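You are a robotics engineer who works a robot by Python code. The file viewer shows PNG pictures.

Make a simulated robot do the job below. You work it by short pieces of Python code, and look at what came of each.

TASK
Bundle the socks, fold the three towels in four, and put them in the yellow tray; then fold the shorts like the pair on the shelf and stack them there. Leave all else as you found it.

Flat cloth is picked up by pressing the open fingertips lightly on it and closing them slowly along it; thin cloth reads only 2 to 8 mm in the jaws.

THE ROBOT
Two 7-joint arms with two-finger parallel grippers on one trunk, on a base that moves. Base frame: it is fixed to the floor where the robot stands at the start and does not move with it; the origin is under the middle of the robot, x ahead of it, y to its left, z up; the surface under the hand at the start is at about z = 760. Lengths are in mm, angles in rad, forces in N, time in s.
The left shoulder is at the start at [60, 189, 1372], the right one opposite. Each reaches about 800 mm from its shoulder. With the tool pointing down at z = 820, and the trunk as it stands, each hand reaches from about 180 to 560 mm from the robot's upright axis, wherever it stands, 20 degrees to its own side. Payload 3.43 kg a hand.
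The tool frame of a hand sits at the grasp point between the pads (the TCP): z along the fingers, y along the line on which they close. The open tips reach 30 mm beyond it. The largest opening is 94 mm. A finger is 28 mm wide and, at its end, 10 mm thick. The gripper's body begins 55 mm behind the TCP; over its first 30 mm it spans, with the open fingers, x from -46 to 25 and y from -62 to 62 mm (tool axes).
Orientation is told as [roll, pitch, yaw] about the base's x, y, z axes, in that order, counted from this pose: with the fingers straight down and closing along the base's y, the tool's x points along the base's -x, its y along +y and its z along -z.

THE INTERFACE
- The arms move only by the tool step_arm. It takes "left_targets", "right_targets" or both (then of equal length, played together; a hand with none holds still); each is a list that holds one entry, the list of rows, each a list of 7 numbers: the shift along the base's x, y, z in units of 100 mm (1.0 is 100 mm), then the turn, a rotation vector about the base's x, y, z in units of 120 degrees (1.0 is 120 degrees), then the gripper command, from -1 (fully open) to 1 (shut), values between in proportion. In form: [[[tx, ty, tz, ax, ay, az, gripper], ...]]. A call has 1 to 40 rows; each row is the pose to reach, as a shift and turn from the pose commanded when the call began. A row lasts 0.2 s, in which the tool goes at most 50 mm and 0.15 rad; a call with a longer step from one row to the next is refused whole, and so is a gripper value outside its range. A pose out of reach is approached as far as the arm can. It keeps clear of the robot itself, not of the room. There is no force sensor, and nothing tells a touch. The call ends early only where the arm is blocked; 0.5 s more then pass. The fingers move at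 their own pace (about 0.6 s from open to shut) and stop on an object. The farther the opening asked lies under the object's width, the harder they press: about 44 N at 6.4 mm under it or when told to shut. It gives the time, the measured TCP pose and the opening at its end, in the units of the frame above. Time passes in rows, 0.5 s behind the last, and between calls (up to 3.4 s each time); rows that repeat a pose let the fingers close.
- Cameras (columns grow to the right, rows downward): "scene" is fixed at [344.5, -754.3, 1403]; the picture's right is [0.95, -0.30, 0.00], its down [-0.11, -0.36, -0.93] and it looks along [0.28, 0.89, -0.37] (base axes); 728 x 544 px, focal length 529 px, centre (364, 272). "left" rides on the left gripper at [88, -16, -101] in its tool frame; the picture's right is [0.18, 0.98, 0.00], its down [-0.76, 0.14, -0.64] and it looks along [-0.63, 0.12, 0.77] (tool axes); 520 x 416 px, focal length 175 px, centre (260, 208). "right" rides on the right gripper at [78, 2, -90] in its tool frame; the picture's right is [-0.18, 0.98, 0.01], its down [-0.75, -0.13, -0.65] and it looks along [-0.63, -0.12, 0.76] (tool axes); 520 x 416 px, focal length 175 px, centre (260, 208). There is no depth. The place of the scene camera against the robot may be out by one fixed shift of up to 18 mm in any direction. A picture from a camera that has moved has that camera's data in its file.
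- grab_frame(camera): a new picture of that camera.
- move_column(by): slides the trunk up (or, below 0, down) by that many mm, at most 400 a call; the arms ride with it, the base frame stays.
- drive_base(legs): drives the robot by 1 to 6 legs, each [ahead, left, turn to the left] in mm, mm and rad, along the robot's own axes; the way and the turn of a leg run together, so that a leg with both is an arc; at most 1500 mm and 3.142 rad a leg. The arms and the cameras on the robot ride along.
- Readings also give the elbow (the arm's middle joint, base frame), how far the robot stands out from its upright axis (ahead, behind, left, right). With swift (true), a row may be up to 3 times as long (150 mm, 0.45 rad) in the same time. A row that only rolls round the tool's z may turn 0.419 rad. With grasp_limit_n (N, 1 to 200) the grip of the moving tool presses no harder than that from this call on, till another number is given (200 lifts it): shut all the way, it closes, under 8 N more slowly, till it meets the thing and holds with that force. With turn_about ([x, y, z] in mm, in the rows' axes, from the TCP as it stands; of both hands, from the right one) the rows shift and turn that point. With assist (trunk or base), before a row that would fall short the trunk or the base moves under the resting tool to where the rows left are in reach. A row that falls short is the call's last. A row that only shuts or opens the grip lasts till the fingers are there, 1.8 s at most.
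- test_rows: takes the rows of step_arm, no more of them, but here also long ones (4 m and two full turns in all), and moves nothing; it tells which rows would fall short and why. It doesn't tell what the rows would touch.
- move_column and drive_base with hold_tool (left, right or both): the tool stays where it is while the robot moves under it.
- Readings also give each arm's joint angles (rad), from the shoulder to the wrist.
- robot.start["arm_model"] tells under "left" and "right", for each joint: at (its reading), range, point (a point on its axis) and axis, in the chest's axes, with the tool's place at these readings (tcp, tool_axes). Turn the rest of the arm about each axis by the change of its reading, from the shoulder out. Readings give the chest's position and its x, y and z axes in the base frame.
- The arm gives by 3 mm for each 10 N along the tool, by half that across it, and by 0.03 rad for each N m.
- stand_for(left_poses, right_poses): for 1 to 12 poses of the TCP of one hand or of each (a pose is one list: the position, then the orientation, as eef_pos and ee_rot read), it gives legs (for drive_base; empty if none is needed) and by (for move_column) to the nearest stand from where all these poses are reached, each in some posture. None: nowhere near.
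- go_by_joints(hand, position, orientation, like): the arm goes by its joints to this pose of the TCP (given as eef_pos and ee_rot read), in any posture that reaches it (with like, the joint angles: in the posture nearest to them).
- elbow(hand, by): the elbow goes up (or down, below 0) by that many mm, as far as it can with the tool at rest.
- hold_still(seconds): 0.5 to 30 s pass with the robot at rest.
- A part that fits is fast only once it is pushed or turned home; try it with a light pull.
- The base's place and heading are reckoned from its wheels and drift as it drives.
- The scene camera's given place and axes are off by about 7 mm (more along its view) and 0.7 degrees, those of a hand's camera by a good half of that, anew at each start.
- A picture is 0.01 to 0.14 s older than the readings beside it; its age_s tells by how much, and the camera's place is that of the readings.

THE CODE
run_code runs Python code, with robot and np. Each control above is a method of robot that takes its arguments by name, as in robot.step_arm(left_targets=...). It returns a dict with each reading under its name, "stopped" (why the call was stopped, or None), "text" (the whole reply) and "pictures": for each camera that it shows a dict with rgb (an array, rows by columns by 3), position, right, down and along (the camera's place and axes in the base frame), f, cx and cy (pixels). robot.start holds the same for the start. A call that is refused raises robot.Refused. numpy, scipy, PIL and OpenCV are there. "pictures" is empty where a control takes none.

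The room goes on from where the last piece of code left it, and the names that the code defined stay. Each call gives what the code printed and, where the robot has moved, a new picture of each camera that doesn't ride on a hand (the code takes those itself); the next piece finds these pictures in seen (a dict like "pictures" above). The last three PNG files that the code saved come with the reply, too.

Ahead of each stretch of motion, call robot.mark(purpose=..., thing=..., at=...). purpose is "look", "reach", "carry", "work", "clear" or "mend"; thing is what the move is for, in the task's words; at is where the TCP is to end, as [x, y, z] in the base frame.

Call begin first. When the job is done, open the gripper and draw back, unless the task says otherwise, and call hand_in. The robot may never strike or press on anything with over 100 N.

Request:
begin()

```text
The code runs in /workdir/runs/start0.
time_s: 0.0
left_eef_pos: [475.5, 183.2, 1307.7]
left_ee_rot: [0.002, -0.005, 0.0]
left_opening: 94.1
left_joint angles: [-0.014, 0.485, -0.059, 1.763, -0.002, 0.944, 0.016]
left_elbow: [231.0, 185.9, 1643.2]
right_eef_pos: [420.3, -225.5, 1320.9]
right_ee_rot: [0.0, 0.006, -0.009]
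right_opening: 94.1
right_joint angles: [0.101, 0.26, 0.072, 1.895, -0.002, 0.918, -0.093]
right_elbow: [185.0, -201.0, 1664.2]
trunk travel left (down, up): [-944.0, 46.0]
robot x, y, heading: [0.7, -3.9, -0.002]
stands out: [520.0, 230.0, 260.0, 290.0]
chest position: [2.3, -0.1, 1371.7]
chest axes: [[1.0, 0.0, -0.0016], [0.0, 1.0, 0.0001], [0.0016, -0.0001, 1.0]]
at 0 s; pictures: scene
```

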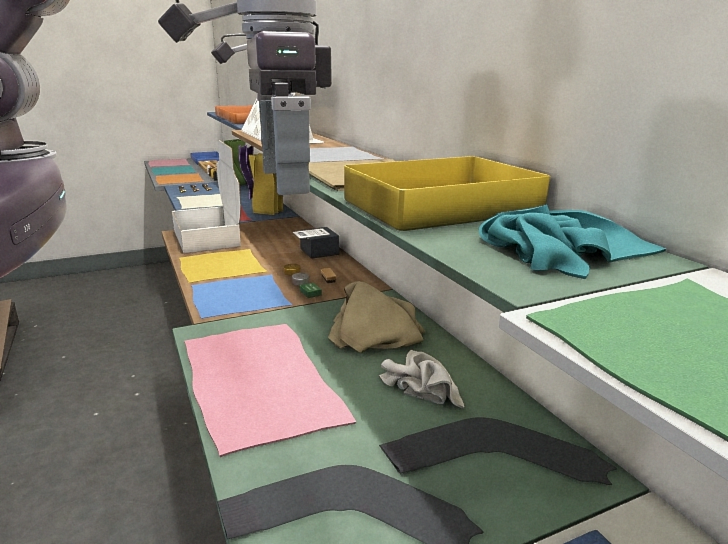

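```python
from PIL import Image
import json
print({k:v for k,v in robot.start.items() if k not in('pictures',)})
def save(p,name,scale=1):
    im=Image.fromarray(p['rgb'])
    if scale!=1: im=im.resize((int(im.width*scale),int(im.height*scale)),Image.LANCZOS)
    im.save(name)
P={}
for c in ['scene','left','right']:
    r=robot.grab_frame(camera=c)
    p=r['pictures'][c];P[c]=p
    print(c,{k:v for k,v in p.items() if k!='rgb'})
    save(p,c+'.png',2)
```

```text
{'stopped': None, 'text': 'time_s: 0.0\nleft_eef_pos: [475.5, 183.2, 1307.7]\nleft_ee_rot: [0.002, -0.005, 0.0]\nleft_opening: 94.1\nleft_joint angles: [-0.014, 0.485, -0.059, 1.763, -0.002, 0.944, 0.016]\nleft_elbow: [231.0, 185.9, 1643.2]\nright_eef_pos: [420.3, -225.5, 1320.9]\nright_ee_rot: [0.0, 0.006, -0.009]\nright_opening: 94.1\nright_joint angles: [0.101, 0.26, 0.072, 1.895, -0.002, 0.918, -0.093]\nright_elbow: [185.0, -201.0, 1664.2]\ntrunk travel left (down, up): [-944.0, 46.0]\nrobot x, y, heading: [0.7, -3.9, -0.002]\nstands out: [520.0, 230.0, 260.0, 290.0]\nchest position: [2.3, -0.1, 1371.7]\nchest axes: [[1.0, 0.0, -0.0016], [0.0, 1.0, 0.0001], [0.0016, -0.0001, 1.0]]', 'time_s': 0.0, 'left_eef_pos': [475.5, 183.2, 1307.7], 'left_ee_rot': [0.002, -0.005, 0.0], 'left_opening': 94.1, 'left_joint angles': [-0.014, 0.485, -0.059, 1.763, -0.002, 0.944, 0.016], 'left_elbow': [231.0, 185.9, 1643.2], 'right_eef_pos': [420.3, -225.5, 1320.9], 'right_ee_rot': [0.0, 0.006, -0.009], 'right_opening': 94.1, 'right_joint angles': [0.101, 0.26, 0.072, 1.895, -0.002, 0.918, -0.093], 'right_elbow': [185.0, -201.0, 1664.2], 'trunk travel left (down, up)': [-944.0, 46.0], 'robot x, y, heading': [0.7, -3.9, -0.002], 'stands out': [520.0, 230.0, 260.0, 290.0], 'chest position': [2.3, -0.1, 1371.7], 'chest axes': [[1.0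, 0.0, -0.0016], [0.0, 1.0, 0.0001], [0.0016, -0.0001, 1.0]], 'arm_model': {'left': {'at': [-0.01396, 0.4859, -0.05882, 1.76261, -0.00192, 0.94475, 0.01571], 'range': [[-2.25147, 2.25147], [-0.31416, 2.70526], [-0.45379, 1.65806], [0.03491, 2.56563], [-2.86234, 2.86234], [-2.00713, 0.95993], [-3.00197, 3.00197]], 'point': [[57.9, 189.0, -99.5], [57.7, 189.0, 0.5], [131.6, 188.0, 141.0], [228.8, 186.6, 271.3], [319.4, 185.3, 249.5], [469.4, 183.2, 143.0], [470.0, 183.3, 73.0]], 'axis': [[-0.0016, 0.0001, 1.0], [0.014, 0.9999, -0.0001], [0.014, 0.9999, -0.0001], [0.014, 0.9999, -0.0001], [-0.8154, 0.0114, 0.5788], [0.0151, 0.9999, 0.0015], [-0.0089, -0.0014, 1.0]], 'slides': [False, False, False, False, False, False, False], 'tcp': [471.2, 183.5, -62.0], 'tool_axes': [[-1.0, -0.0006, -0.0089], [-0.0006, 1.0, 0.0014], [0.0089, 0.0014, -1.0]]}, 'right': {'at': [0.10105, 0.2597, 0.07173, 1.89595, -0.00122, 0.91839, -0.09233], 'range': [[-2.25147, 2.25147], [-0.31416, 2.70526], [-0.45379, 1.65806], [0.03491, 2.56563], [-2.86234, 2.86234], [-2.00713, 0.95993], [-3.00197, 3.00197]], 'point': [[57.9, -188.7, -99.5], [57.7, -188.7, 0.5], [98.1, -192.8, 154.0], [181.9, -201.3, 293.0], [271.2, -210.3, 267.8], [416.3, -225.0, 155.7], [416.1, -225.1, 85.7]], 'axis': [[0.0016, -0.0001, -1.0], [0.1009, 0.9949, 0.0001], [0.1009, 0.9949, 0.0001], [0.1009, 0.9949, 0.0001], [0.789, -0.0799, -0.6091], [0.1001, 0.995, -0.0009], [-0.0026, -0.0007, -1.0]], 'slides': [False, False, False, False, False, False, False], 'tcp': [415.8, -225.2, -49.3], 'tool_axes': [[-1.0, 0.0079, 0.0026], [0.0079, 1.0, -0.0007], [-0.0026, -0.0007, -1.0]]}}}
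scene {'position': array([ 344.5, -754.3, 1403. ]), 'right': array([ 0.9548, -0.2973,  0.    ]), 'down': array([-0.1112, -0.357 , -0.9275]), 'along': array([ 0.2758,  0.8855, -0.3739]), 'f': 528.6, 'cx': 364.0, 'cy': 272.0, 'age_s': 0.038}
left {'position': array([ 386.7,  165.7, 1408.3]), 'right': array([-0.1834,  0.9831, -0.0021]), 'down': array([0.7543, 0.1421, 0.641 ]), 'along': array([ 0.6304,  0.116 , -0.7676]), 'f': 174.9, 'cx': 260.0, 'cy': 208.0, 'age_s': 0.014}
right {'position': array([ 343.7, -223.5, 1411.9]), 'right': array([ 0.1864,  0.9824, -0.0092]), 'down': array([ 0.7546, -0.1372,  0.6417]), 'along': array([ 0.6292, -0.1265, -0.7669]), 'f': 174.9, 'cx': 260.0, 'cy': 208.0, 'age_s': 0.044}
at 0 s; pictures: scene.png, left.png, right.png
```

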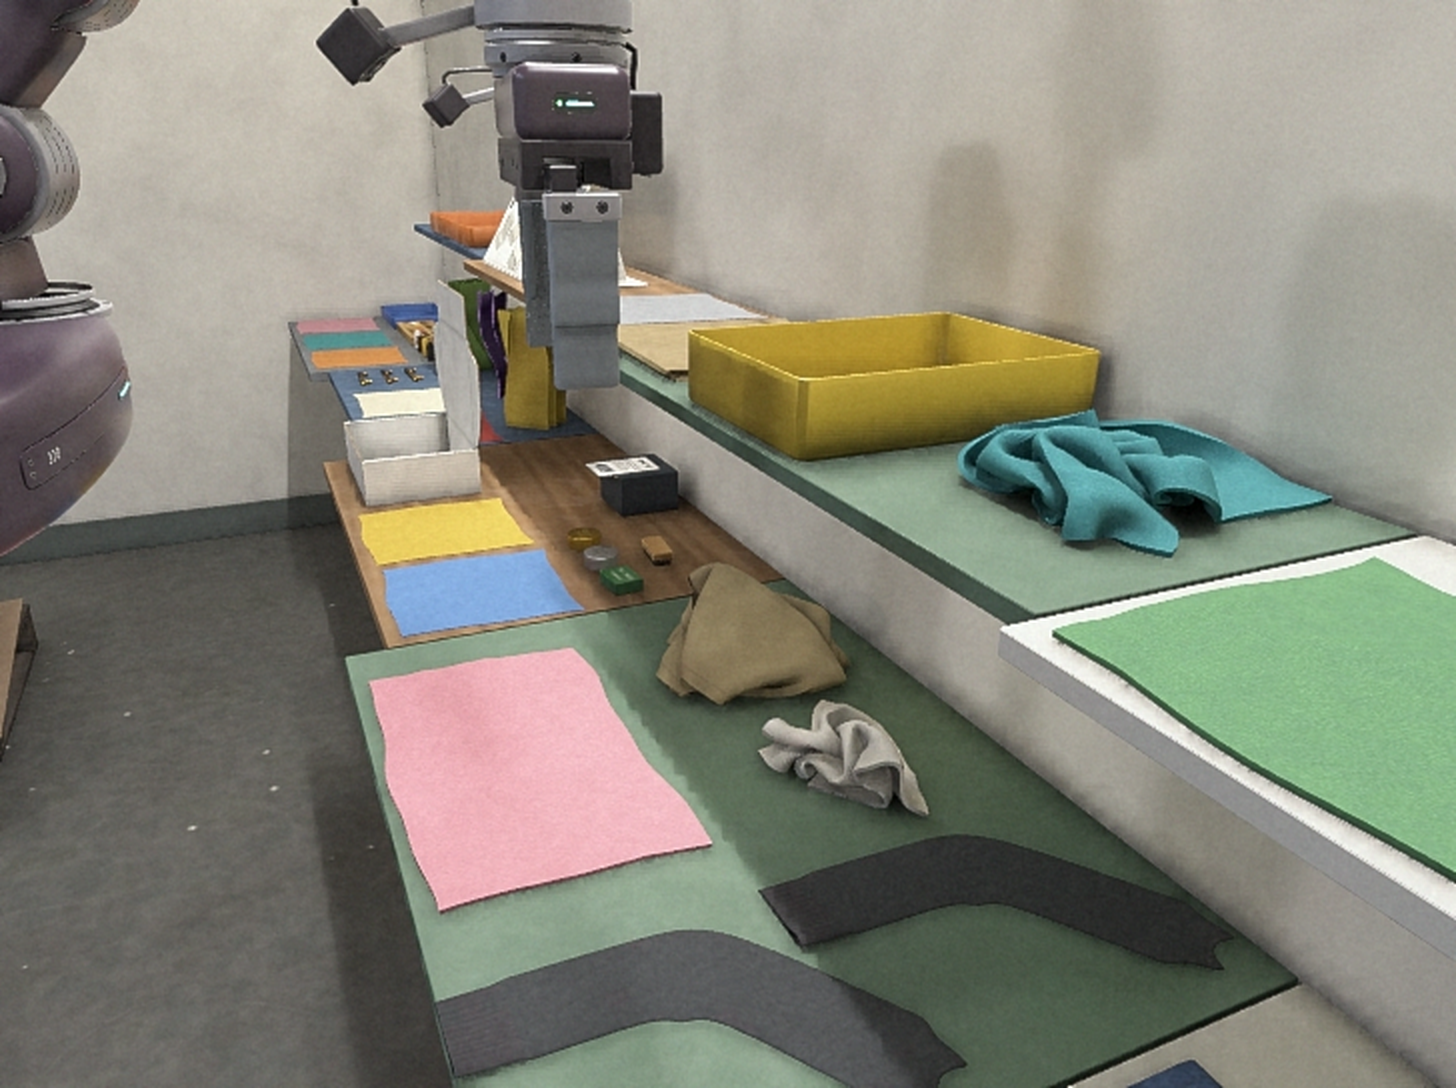

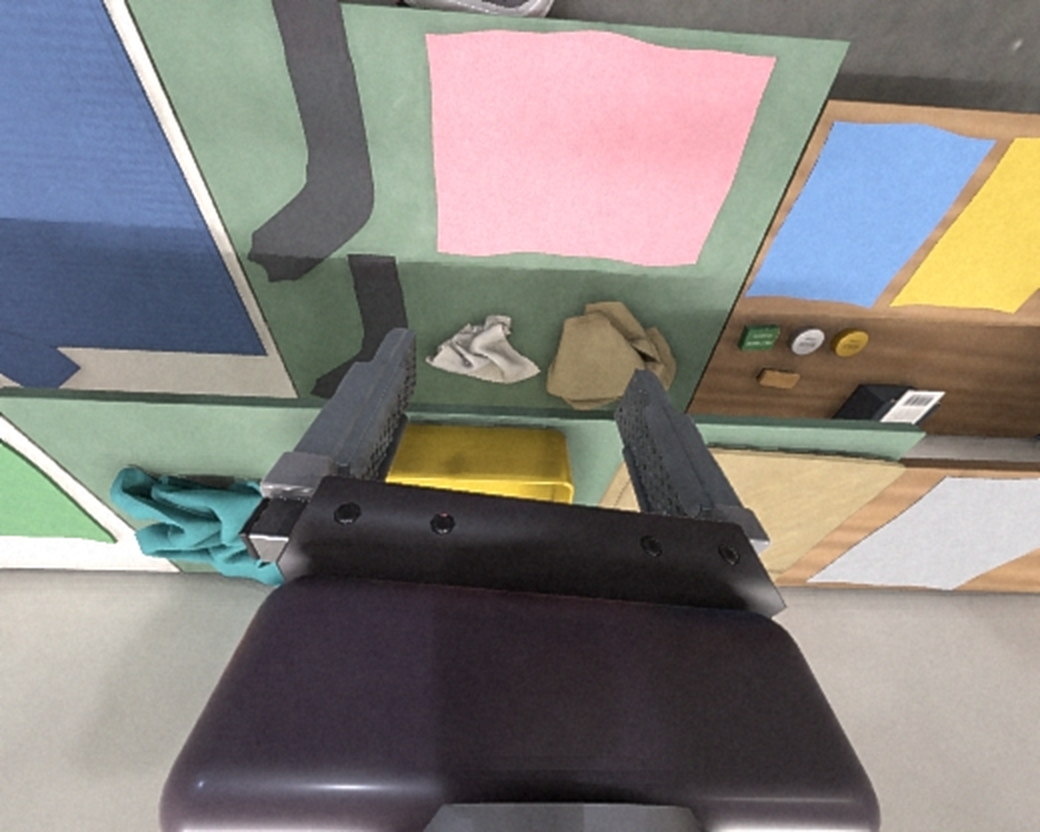

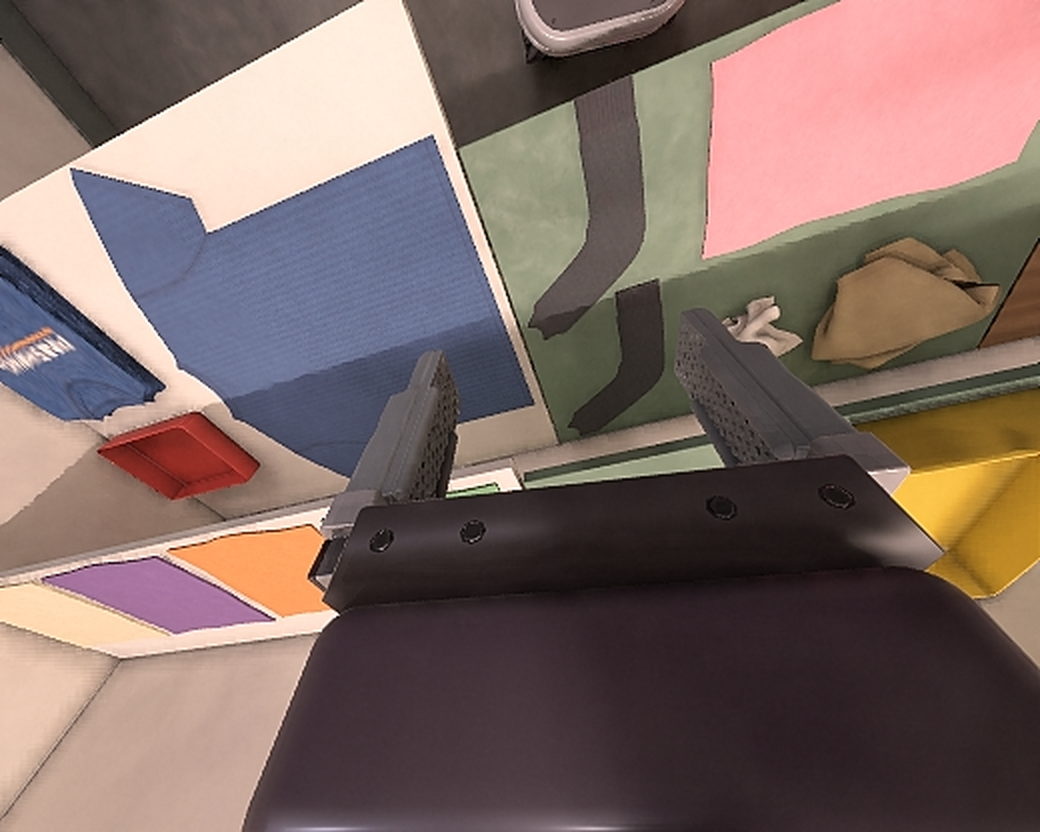

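```python
import cv2
from PIL import ImageDraw
def ray(p,u,v):
    d=p['along']+p['right']*(u-p['cx'])/p['f']+p['down']*(v-p['cy'])/p['f']
    return np.array(p['position'],float),d/np.linalg.norm(d)
def onz(p,u,v,z):
    o,d=ray(p,u,v); return o+d*(z-o[2])/d[2]
def proj(p,X):
    X=np.asarray(X,float)-p['position']
    w=X@p['along']
    return np.stack([p['cx']+p['f']*(X@p['right'])/w,p['cy']+p['f']*(X@p['down'])/w],-1)
def tri(*obs):
    A=np.zeros((3,3));b=np.zeros(3);R=[]
    for p,u,v in obs:
        o,d=ray(p,u,v);M=np.eye(3)-np.outer(d,d);A+=M;b+=M@o;R.append((M,o))
    X=np.linalg.solve(A,b)
    return X.round(1),[round(float(np.linalg.norm(M@(X-o))),1) for M,o in R]
def ortho(p,z,xr,yr,s=1.0,grid=50,name=None):
    # top view: up = +x, left = +y
    xs=np.arange(xr[1],xr[0],-1/s); ys=np.arange(yr[1],yr[0],-1/s)
    Y,X=np.meshgrid(ys,xs)
    W=np.stack([X,Y,np.full_like(X,z)],-1)
    uv=proj(p,W); w=(W-p['position'])@p['along']
    uv[w<=0]=-10
    im=cv2.remap(p['rgb'],(uv[...,0]-0.5).astype(np.float32),(uv[...,1]-0.5).astype(np.float32),cv2.INTER_CUBIC)
    im=Image.fromarray(im)
    if grid:
        d=ImageDraw.Draw(im,'RGBA')
        for x in range(int(np.ceil(xr[0]/grid))*grid,int(xr[1])+1,grid):
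            r=(xr[1]-x)*s; d.line([(0,r),(im.width,r)],fill=(255,255,255,70)); d.text((2,r+1),str(x),fill=(255,255,0,255))
        for y in range(int(np.ceil(yr[0]/grid))*grid,int(yr[1])+1,grid):
            c=(yr[1]-y)*s; d.line([(c,0),(c,im.height)],fill=(255,255,255,70)); d.text((c+2,2),str(y),fill=(255,255,0,255))
    if name: im.save(name)
    return im
for c in P: ortho(P[c],760,(150,1000),(-500,800),1.0,name='o_'+c+'.png')
S,L,R_=P['scene'],P['left'],P['right']
print('pink corners',tri((S,441/2,910/2),(L,427/2,35/2),(R_,712/2,63/2)),tri((S,711/2,845/2),(L,439/2,252/2),(R_,703/2,258/2)),tri((S,371/2,683/2),(L,775/2,58/2)),tri((S,574/2,648/2),(L,697/2,263/2)))
print('table corner',tri((S,346/2,657/2),(L,849/2,43/2)), tri((S,1297/2,982/2),(R_,558/2,443/2)))
print('shelf corner',tri((S,1032/2,614/2),(R_,525/2,480/2)))
```

```text
pink corners (array([325.7,  31.7, 754.9]), [1.6, 2.5, 4.1]) (array([582.5,  56.1, 749. ]), [3.3, 1.3, 2.1]) (array([261.8, 482.7, 750.3]), [2.1, 2.1]) (array([521.1, 516.3, 741.4]), [2.3, 2.3])
table corner (array([230.6, 569.8, 747.4]), [1.5, 1.5]) (array([ 994.5, -251.6,  745.8]), [3.9, 3.9])
shelf corner (array([ 673.3, -282.2, 1136.6]), [2.2, 2.2])
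at 0 s; pictures: o_scene.png, o_left.png, o_right.png
```

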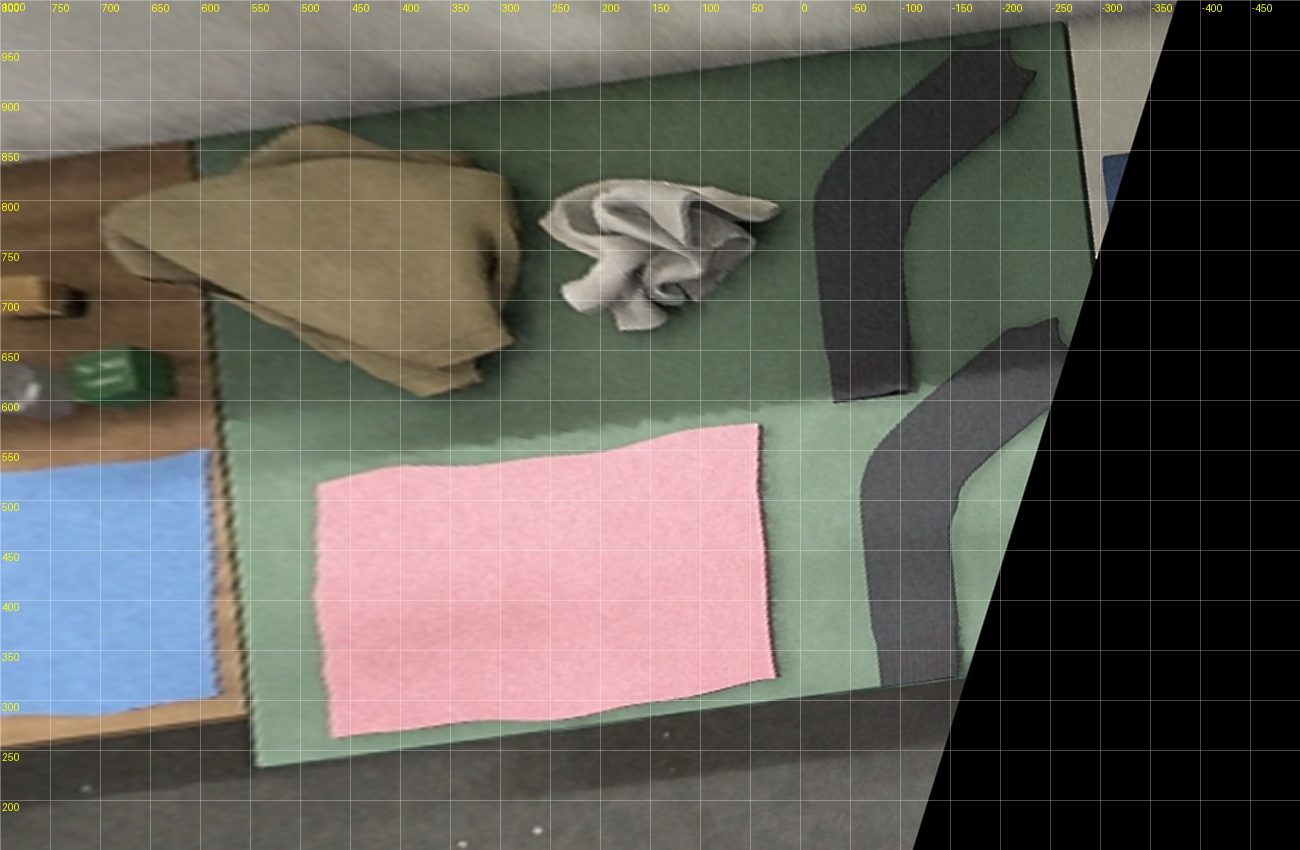

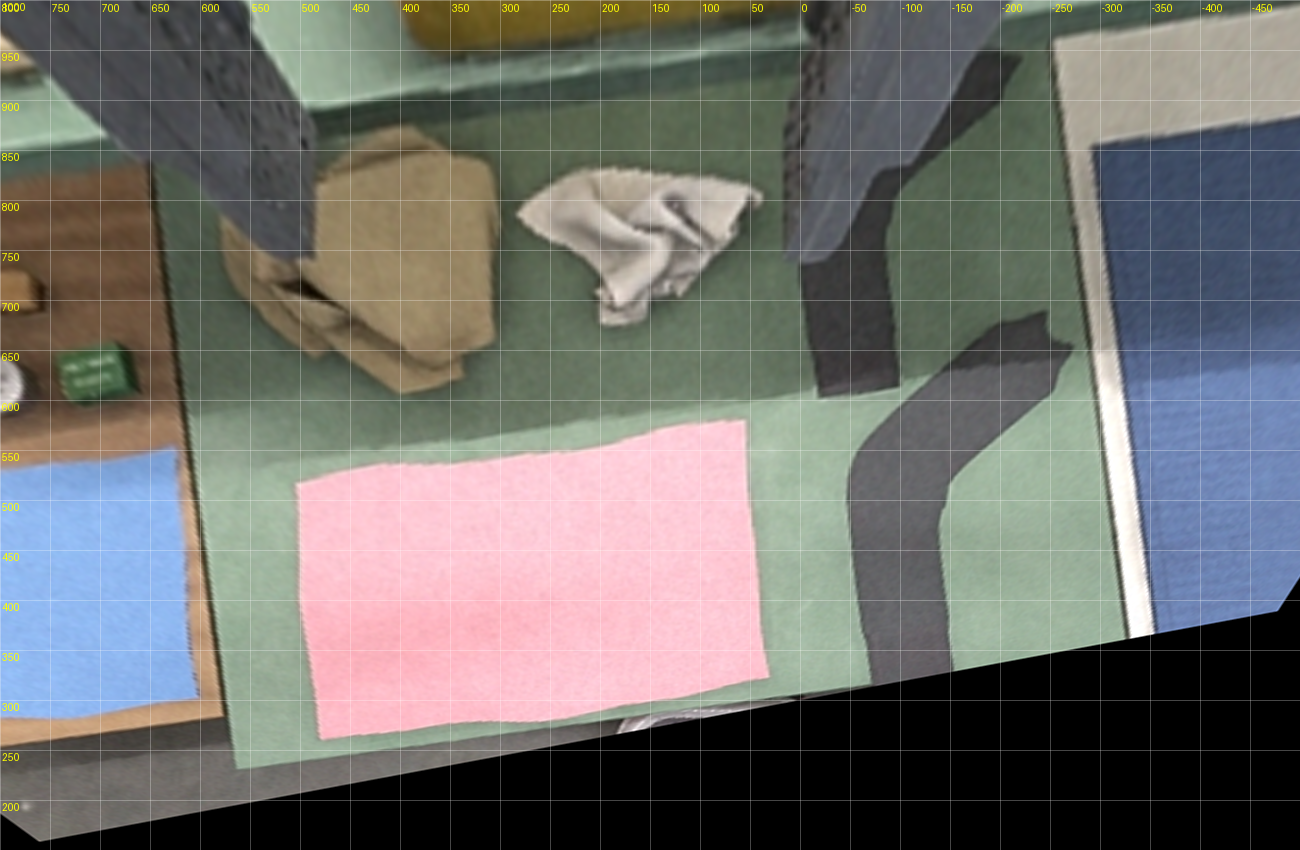

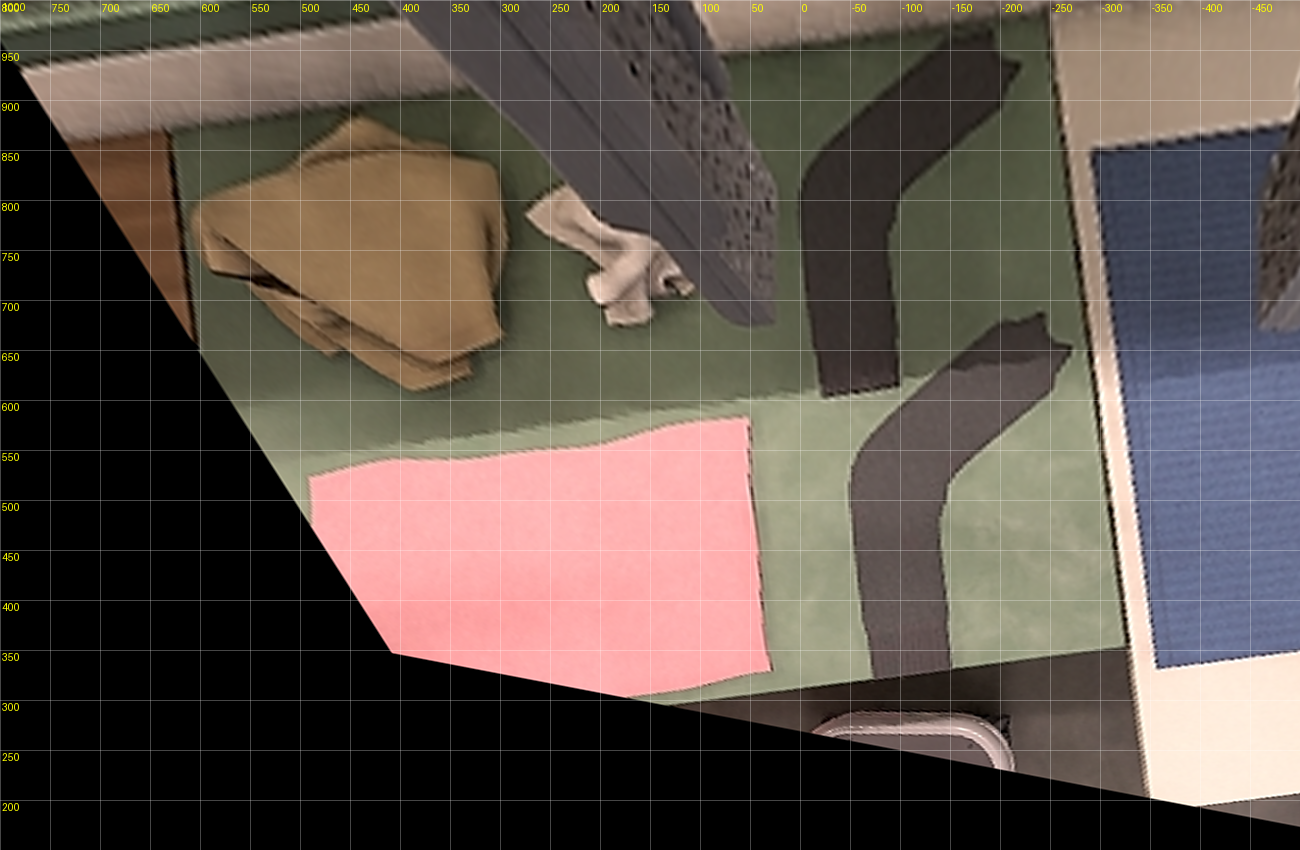

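```python
for c in ['scene','left']: ortho(P[c],1137,(450,1100),(-400,1000),1.0,name='o_'+c+'.png')
im=Image.fromarray(S['rgb']).crop((290,120,690,300)).resize((1600,720),Image.LANCZOS); im.save('crop.png')
```

```text
at 0 s; pictures: o_scene.png, o_left.png, crop.png
```

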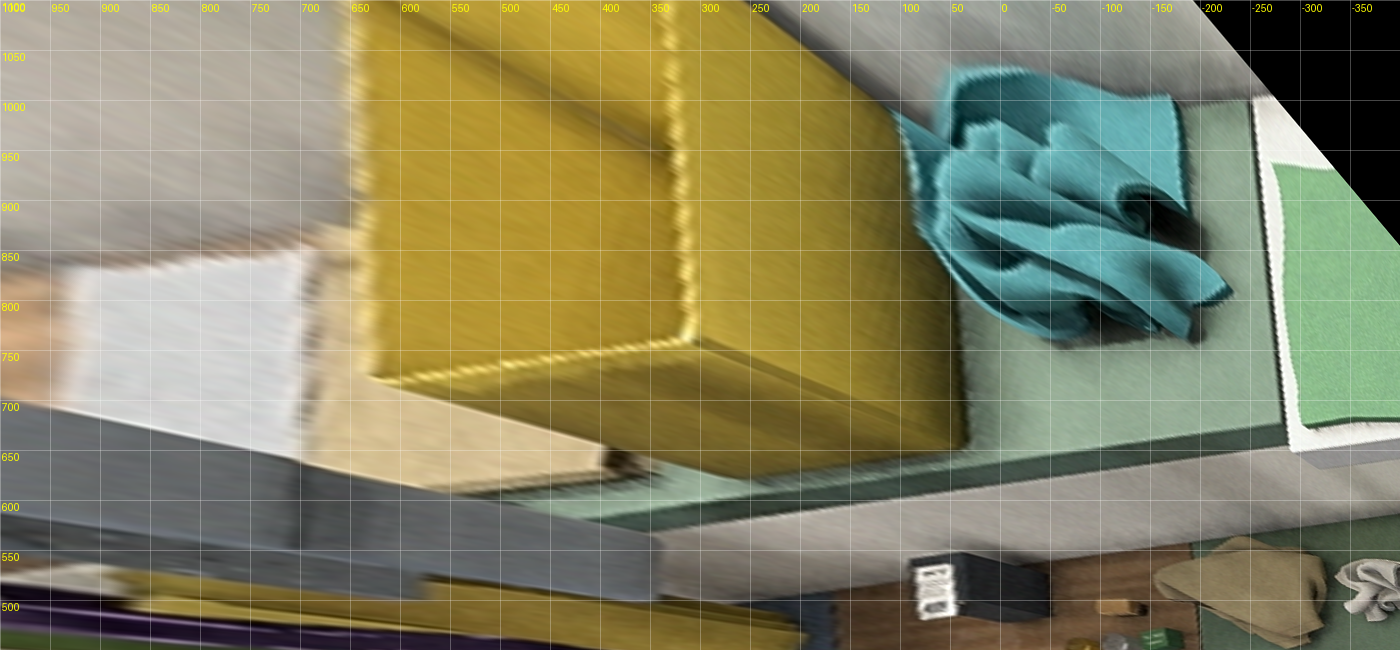

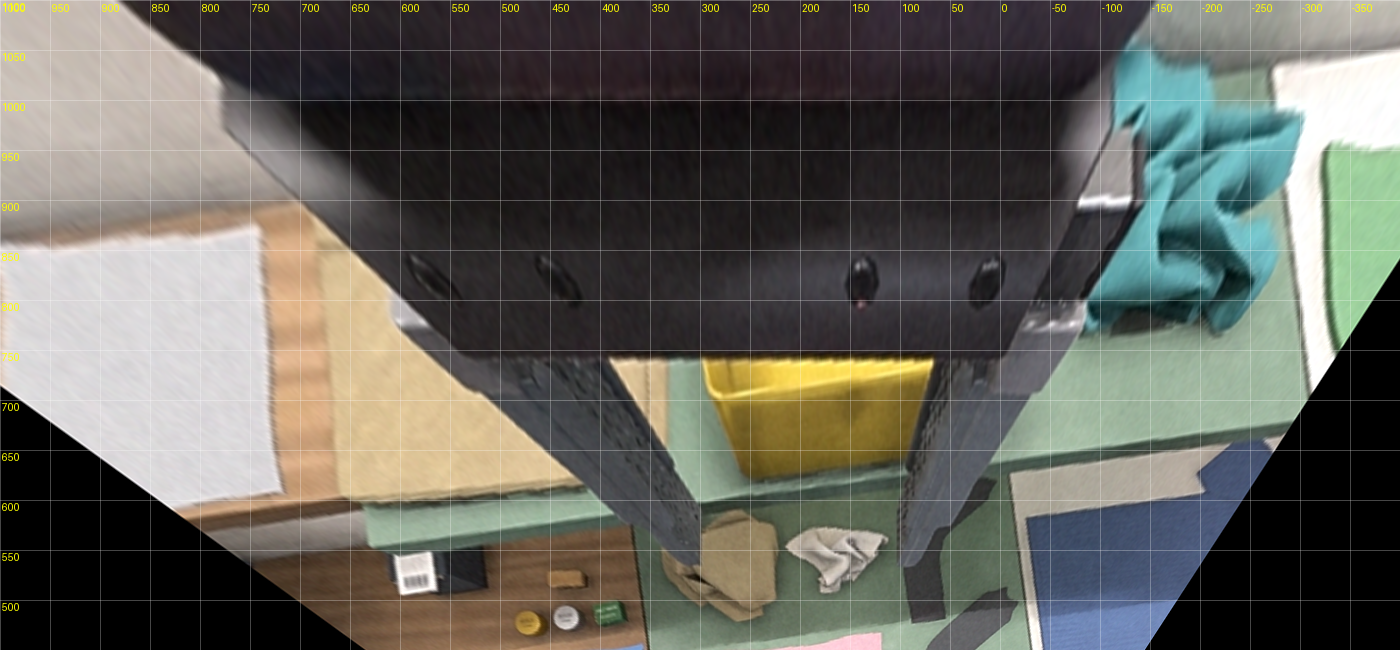

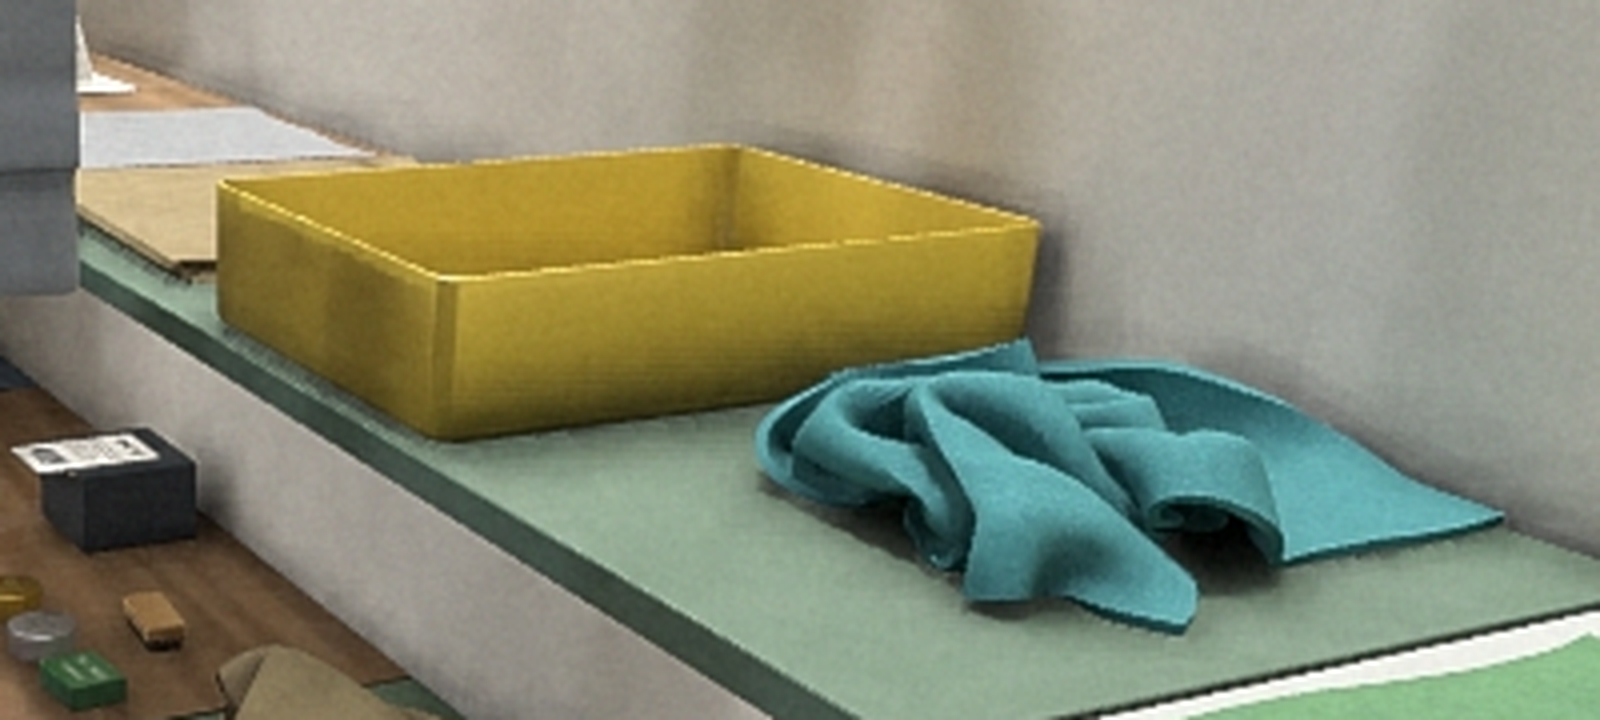

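```python
import time,datetime
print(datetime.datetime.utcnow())
def crop(p,box,s,name=None,grid=20,gamma=1.0):
    a=p['rgb']
    if gamma!=1: a=(255*(a/255.)**gamma).astype(np.uint8)
    im=Image.fromarray(a).crop(box); im=im.resize((int(im.width*s),int(im.height*s)),Image.BICUBIC)
    d=ImageDraw.Draw(im,'RGBA')
    if grid:
        for x in range(int(np.ceil(box[0]/grid))*grid,box[2],grid):
            d.line([((x-box[0])*s,0),((x-box[0])*s,im.height)],fill=(255,255,255,45)); d.text(((x-box[0])*s+2,2),str(x),fill=(255,255,0,255))
        for y in range(int(np.ceil(box[1]/grid))*grid,box[3],grid):
            d.line([(0,(y-box[1])*s),(im.width,(y-box[1])*s)],fill=(255,255,255,45)); d.text((2,(y-box[1])*s+1),str(y),fill=(255,255,0,255))
    if name: im.save(name)
    return im
def avg(c,n=4):
    ps=[robot.grab_frame(camera=c)['pictures'][c] for i in range(n)]
    p=dict(ps[-1]); p['rgb']=np.mean([q['rgb'].astype(float) for q in ps],0).round().astype(np.uint8); return p
S=avg('scene');L=avg('left');R_=avg('right')
crop(S,(200,390,660,544),3.4,'a.png',gamma=0.6)
crop(S,(310,270,490,420),6,'b.png',gamma=0.7)
crop(S,(150,0,350,210),5,'c.png',gamma=0.7)
print(proj(S,R_['position']),proj(S,[[420.3-14,-225.5-57,1290.9],[420.3+14,-225.5-57,1290.9]]),proj(S,L['position']))
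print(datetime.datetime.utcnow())
```

```text
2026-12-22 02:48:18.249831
[184.31094386  48.01414962] [[273.90058681 192.90805084]
 [304.50701394 190.77150821]] [214.44358308  55.2237362 ]
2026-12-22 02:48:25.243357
at 0 s; pictures: a.png, b.png, c.png
```

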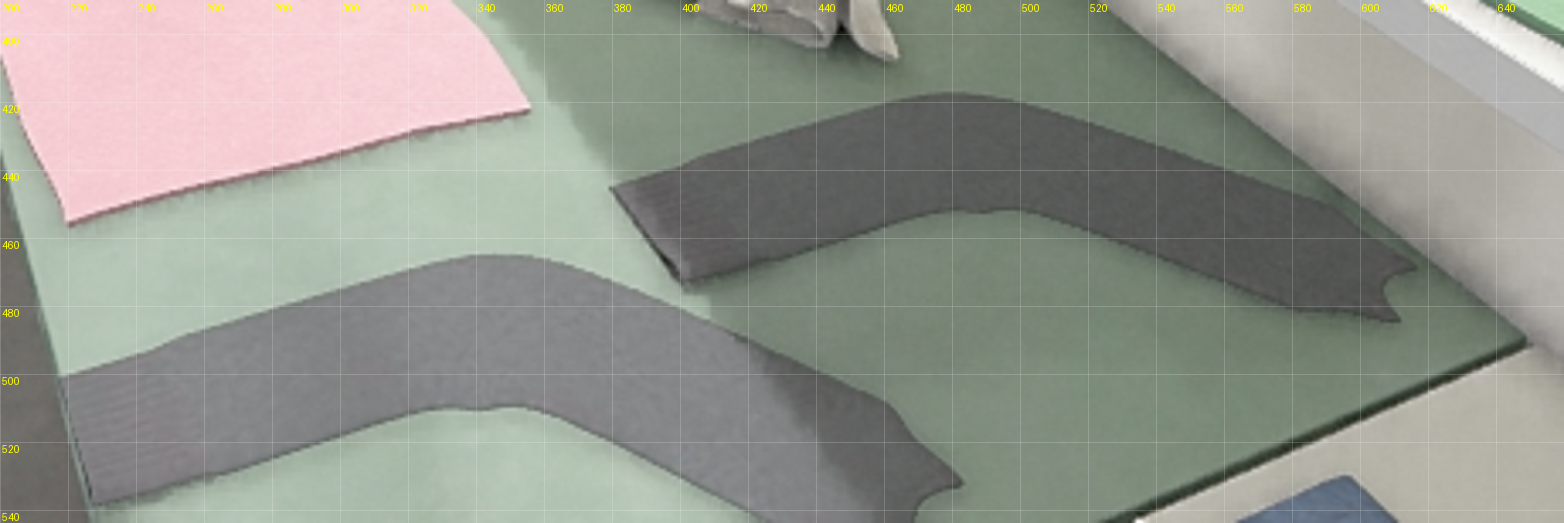

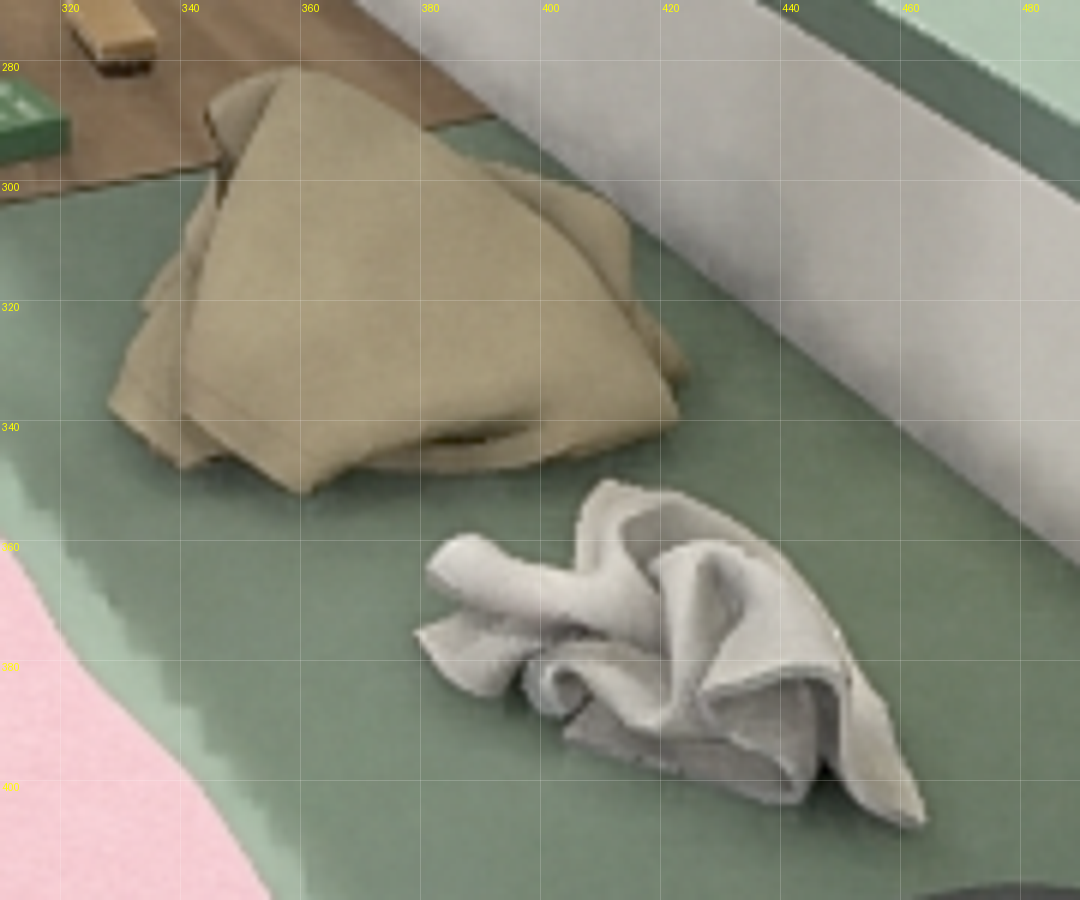

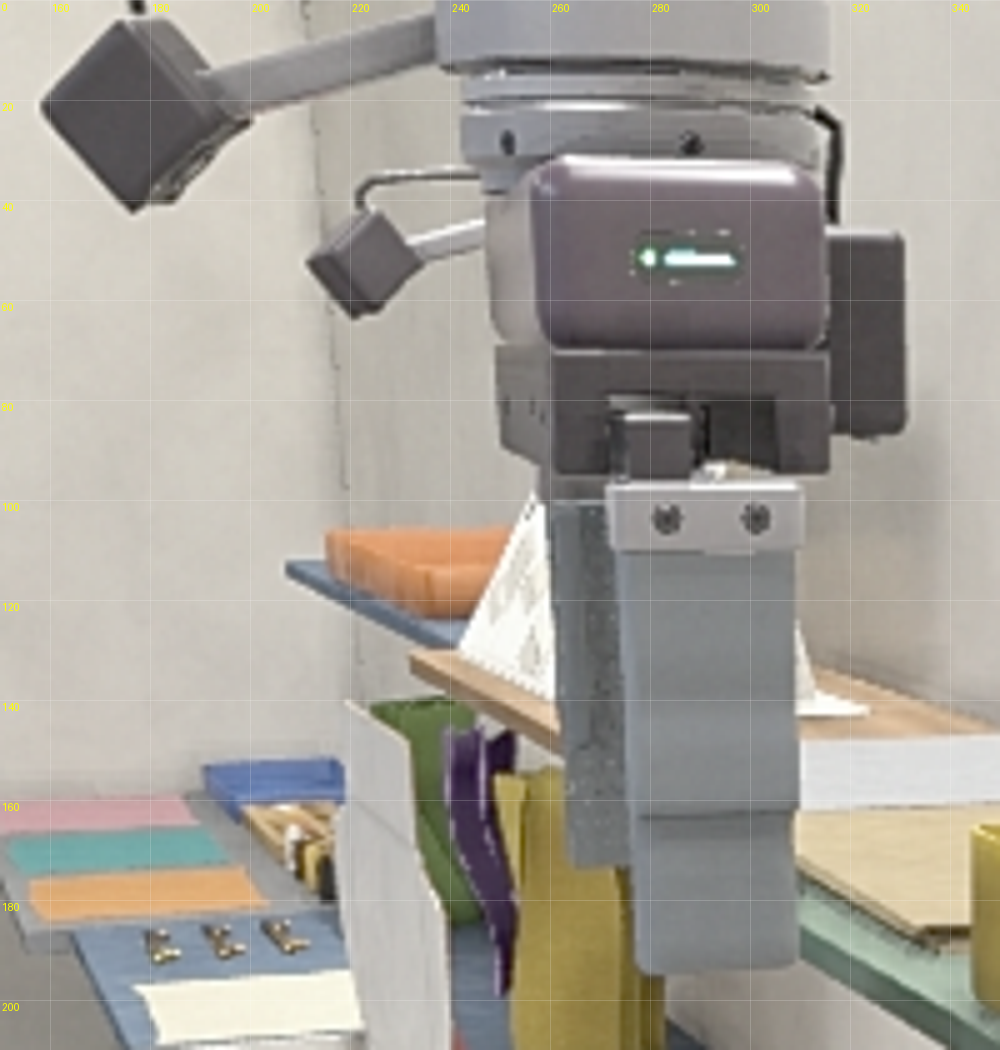

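```python
crop(L,(100,0,440,220),4.5,'a.png',gamma=0.7)
crop(R_,(200,0,520,240),4.5,'b.png',gamma=0.7)
crop(S,(160,300,400,480),6,'c.png',gamma=0.9)
```

```text
at 0 s; pictures: a.png, b.png, c.png
```

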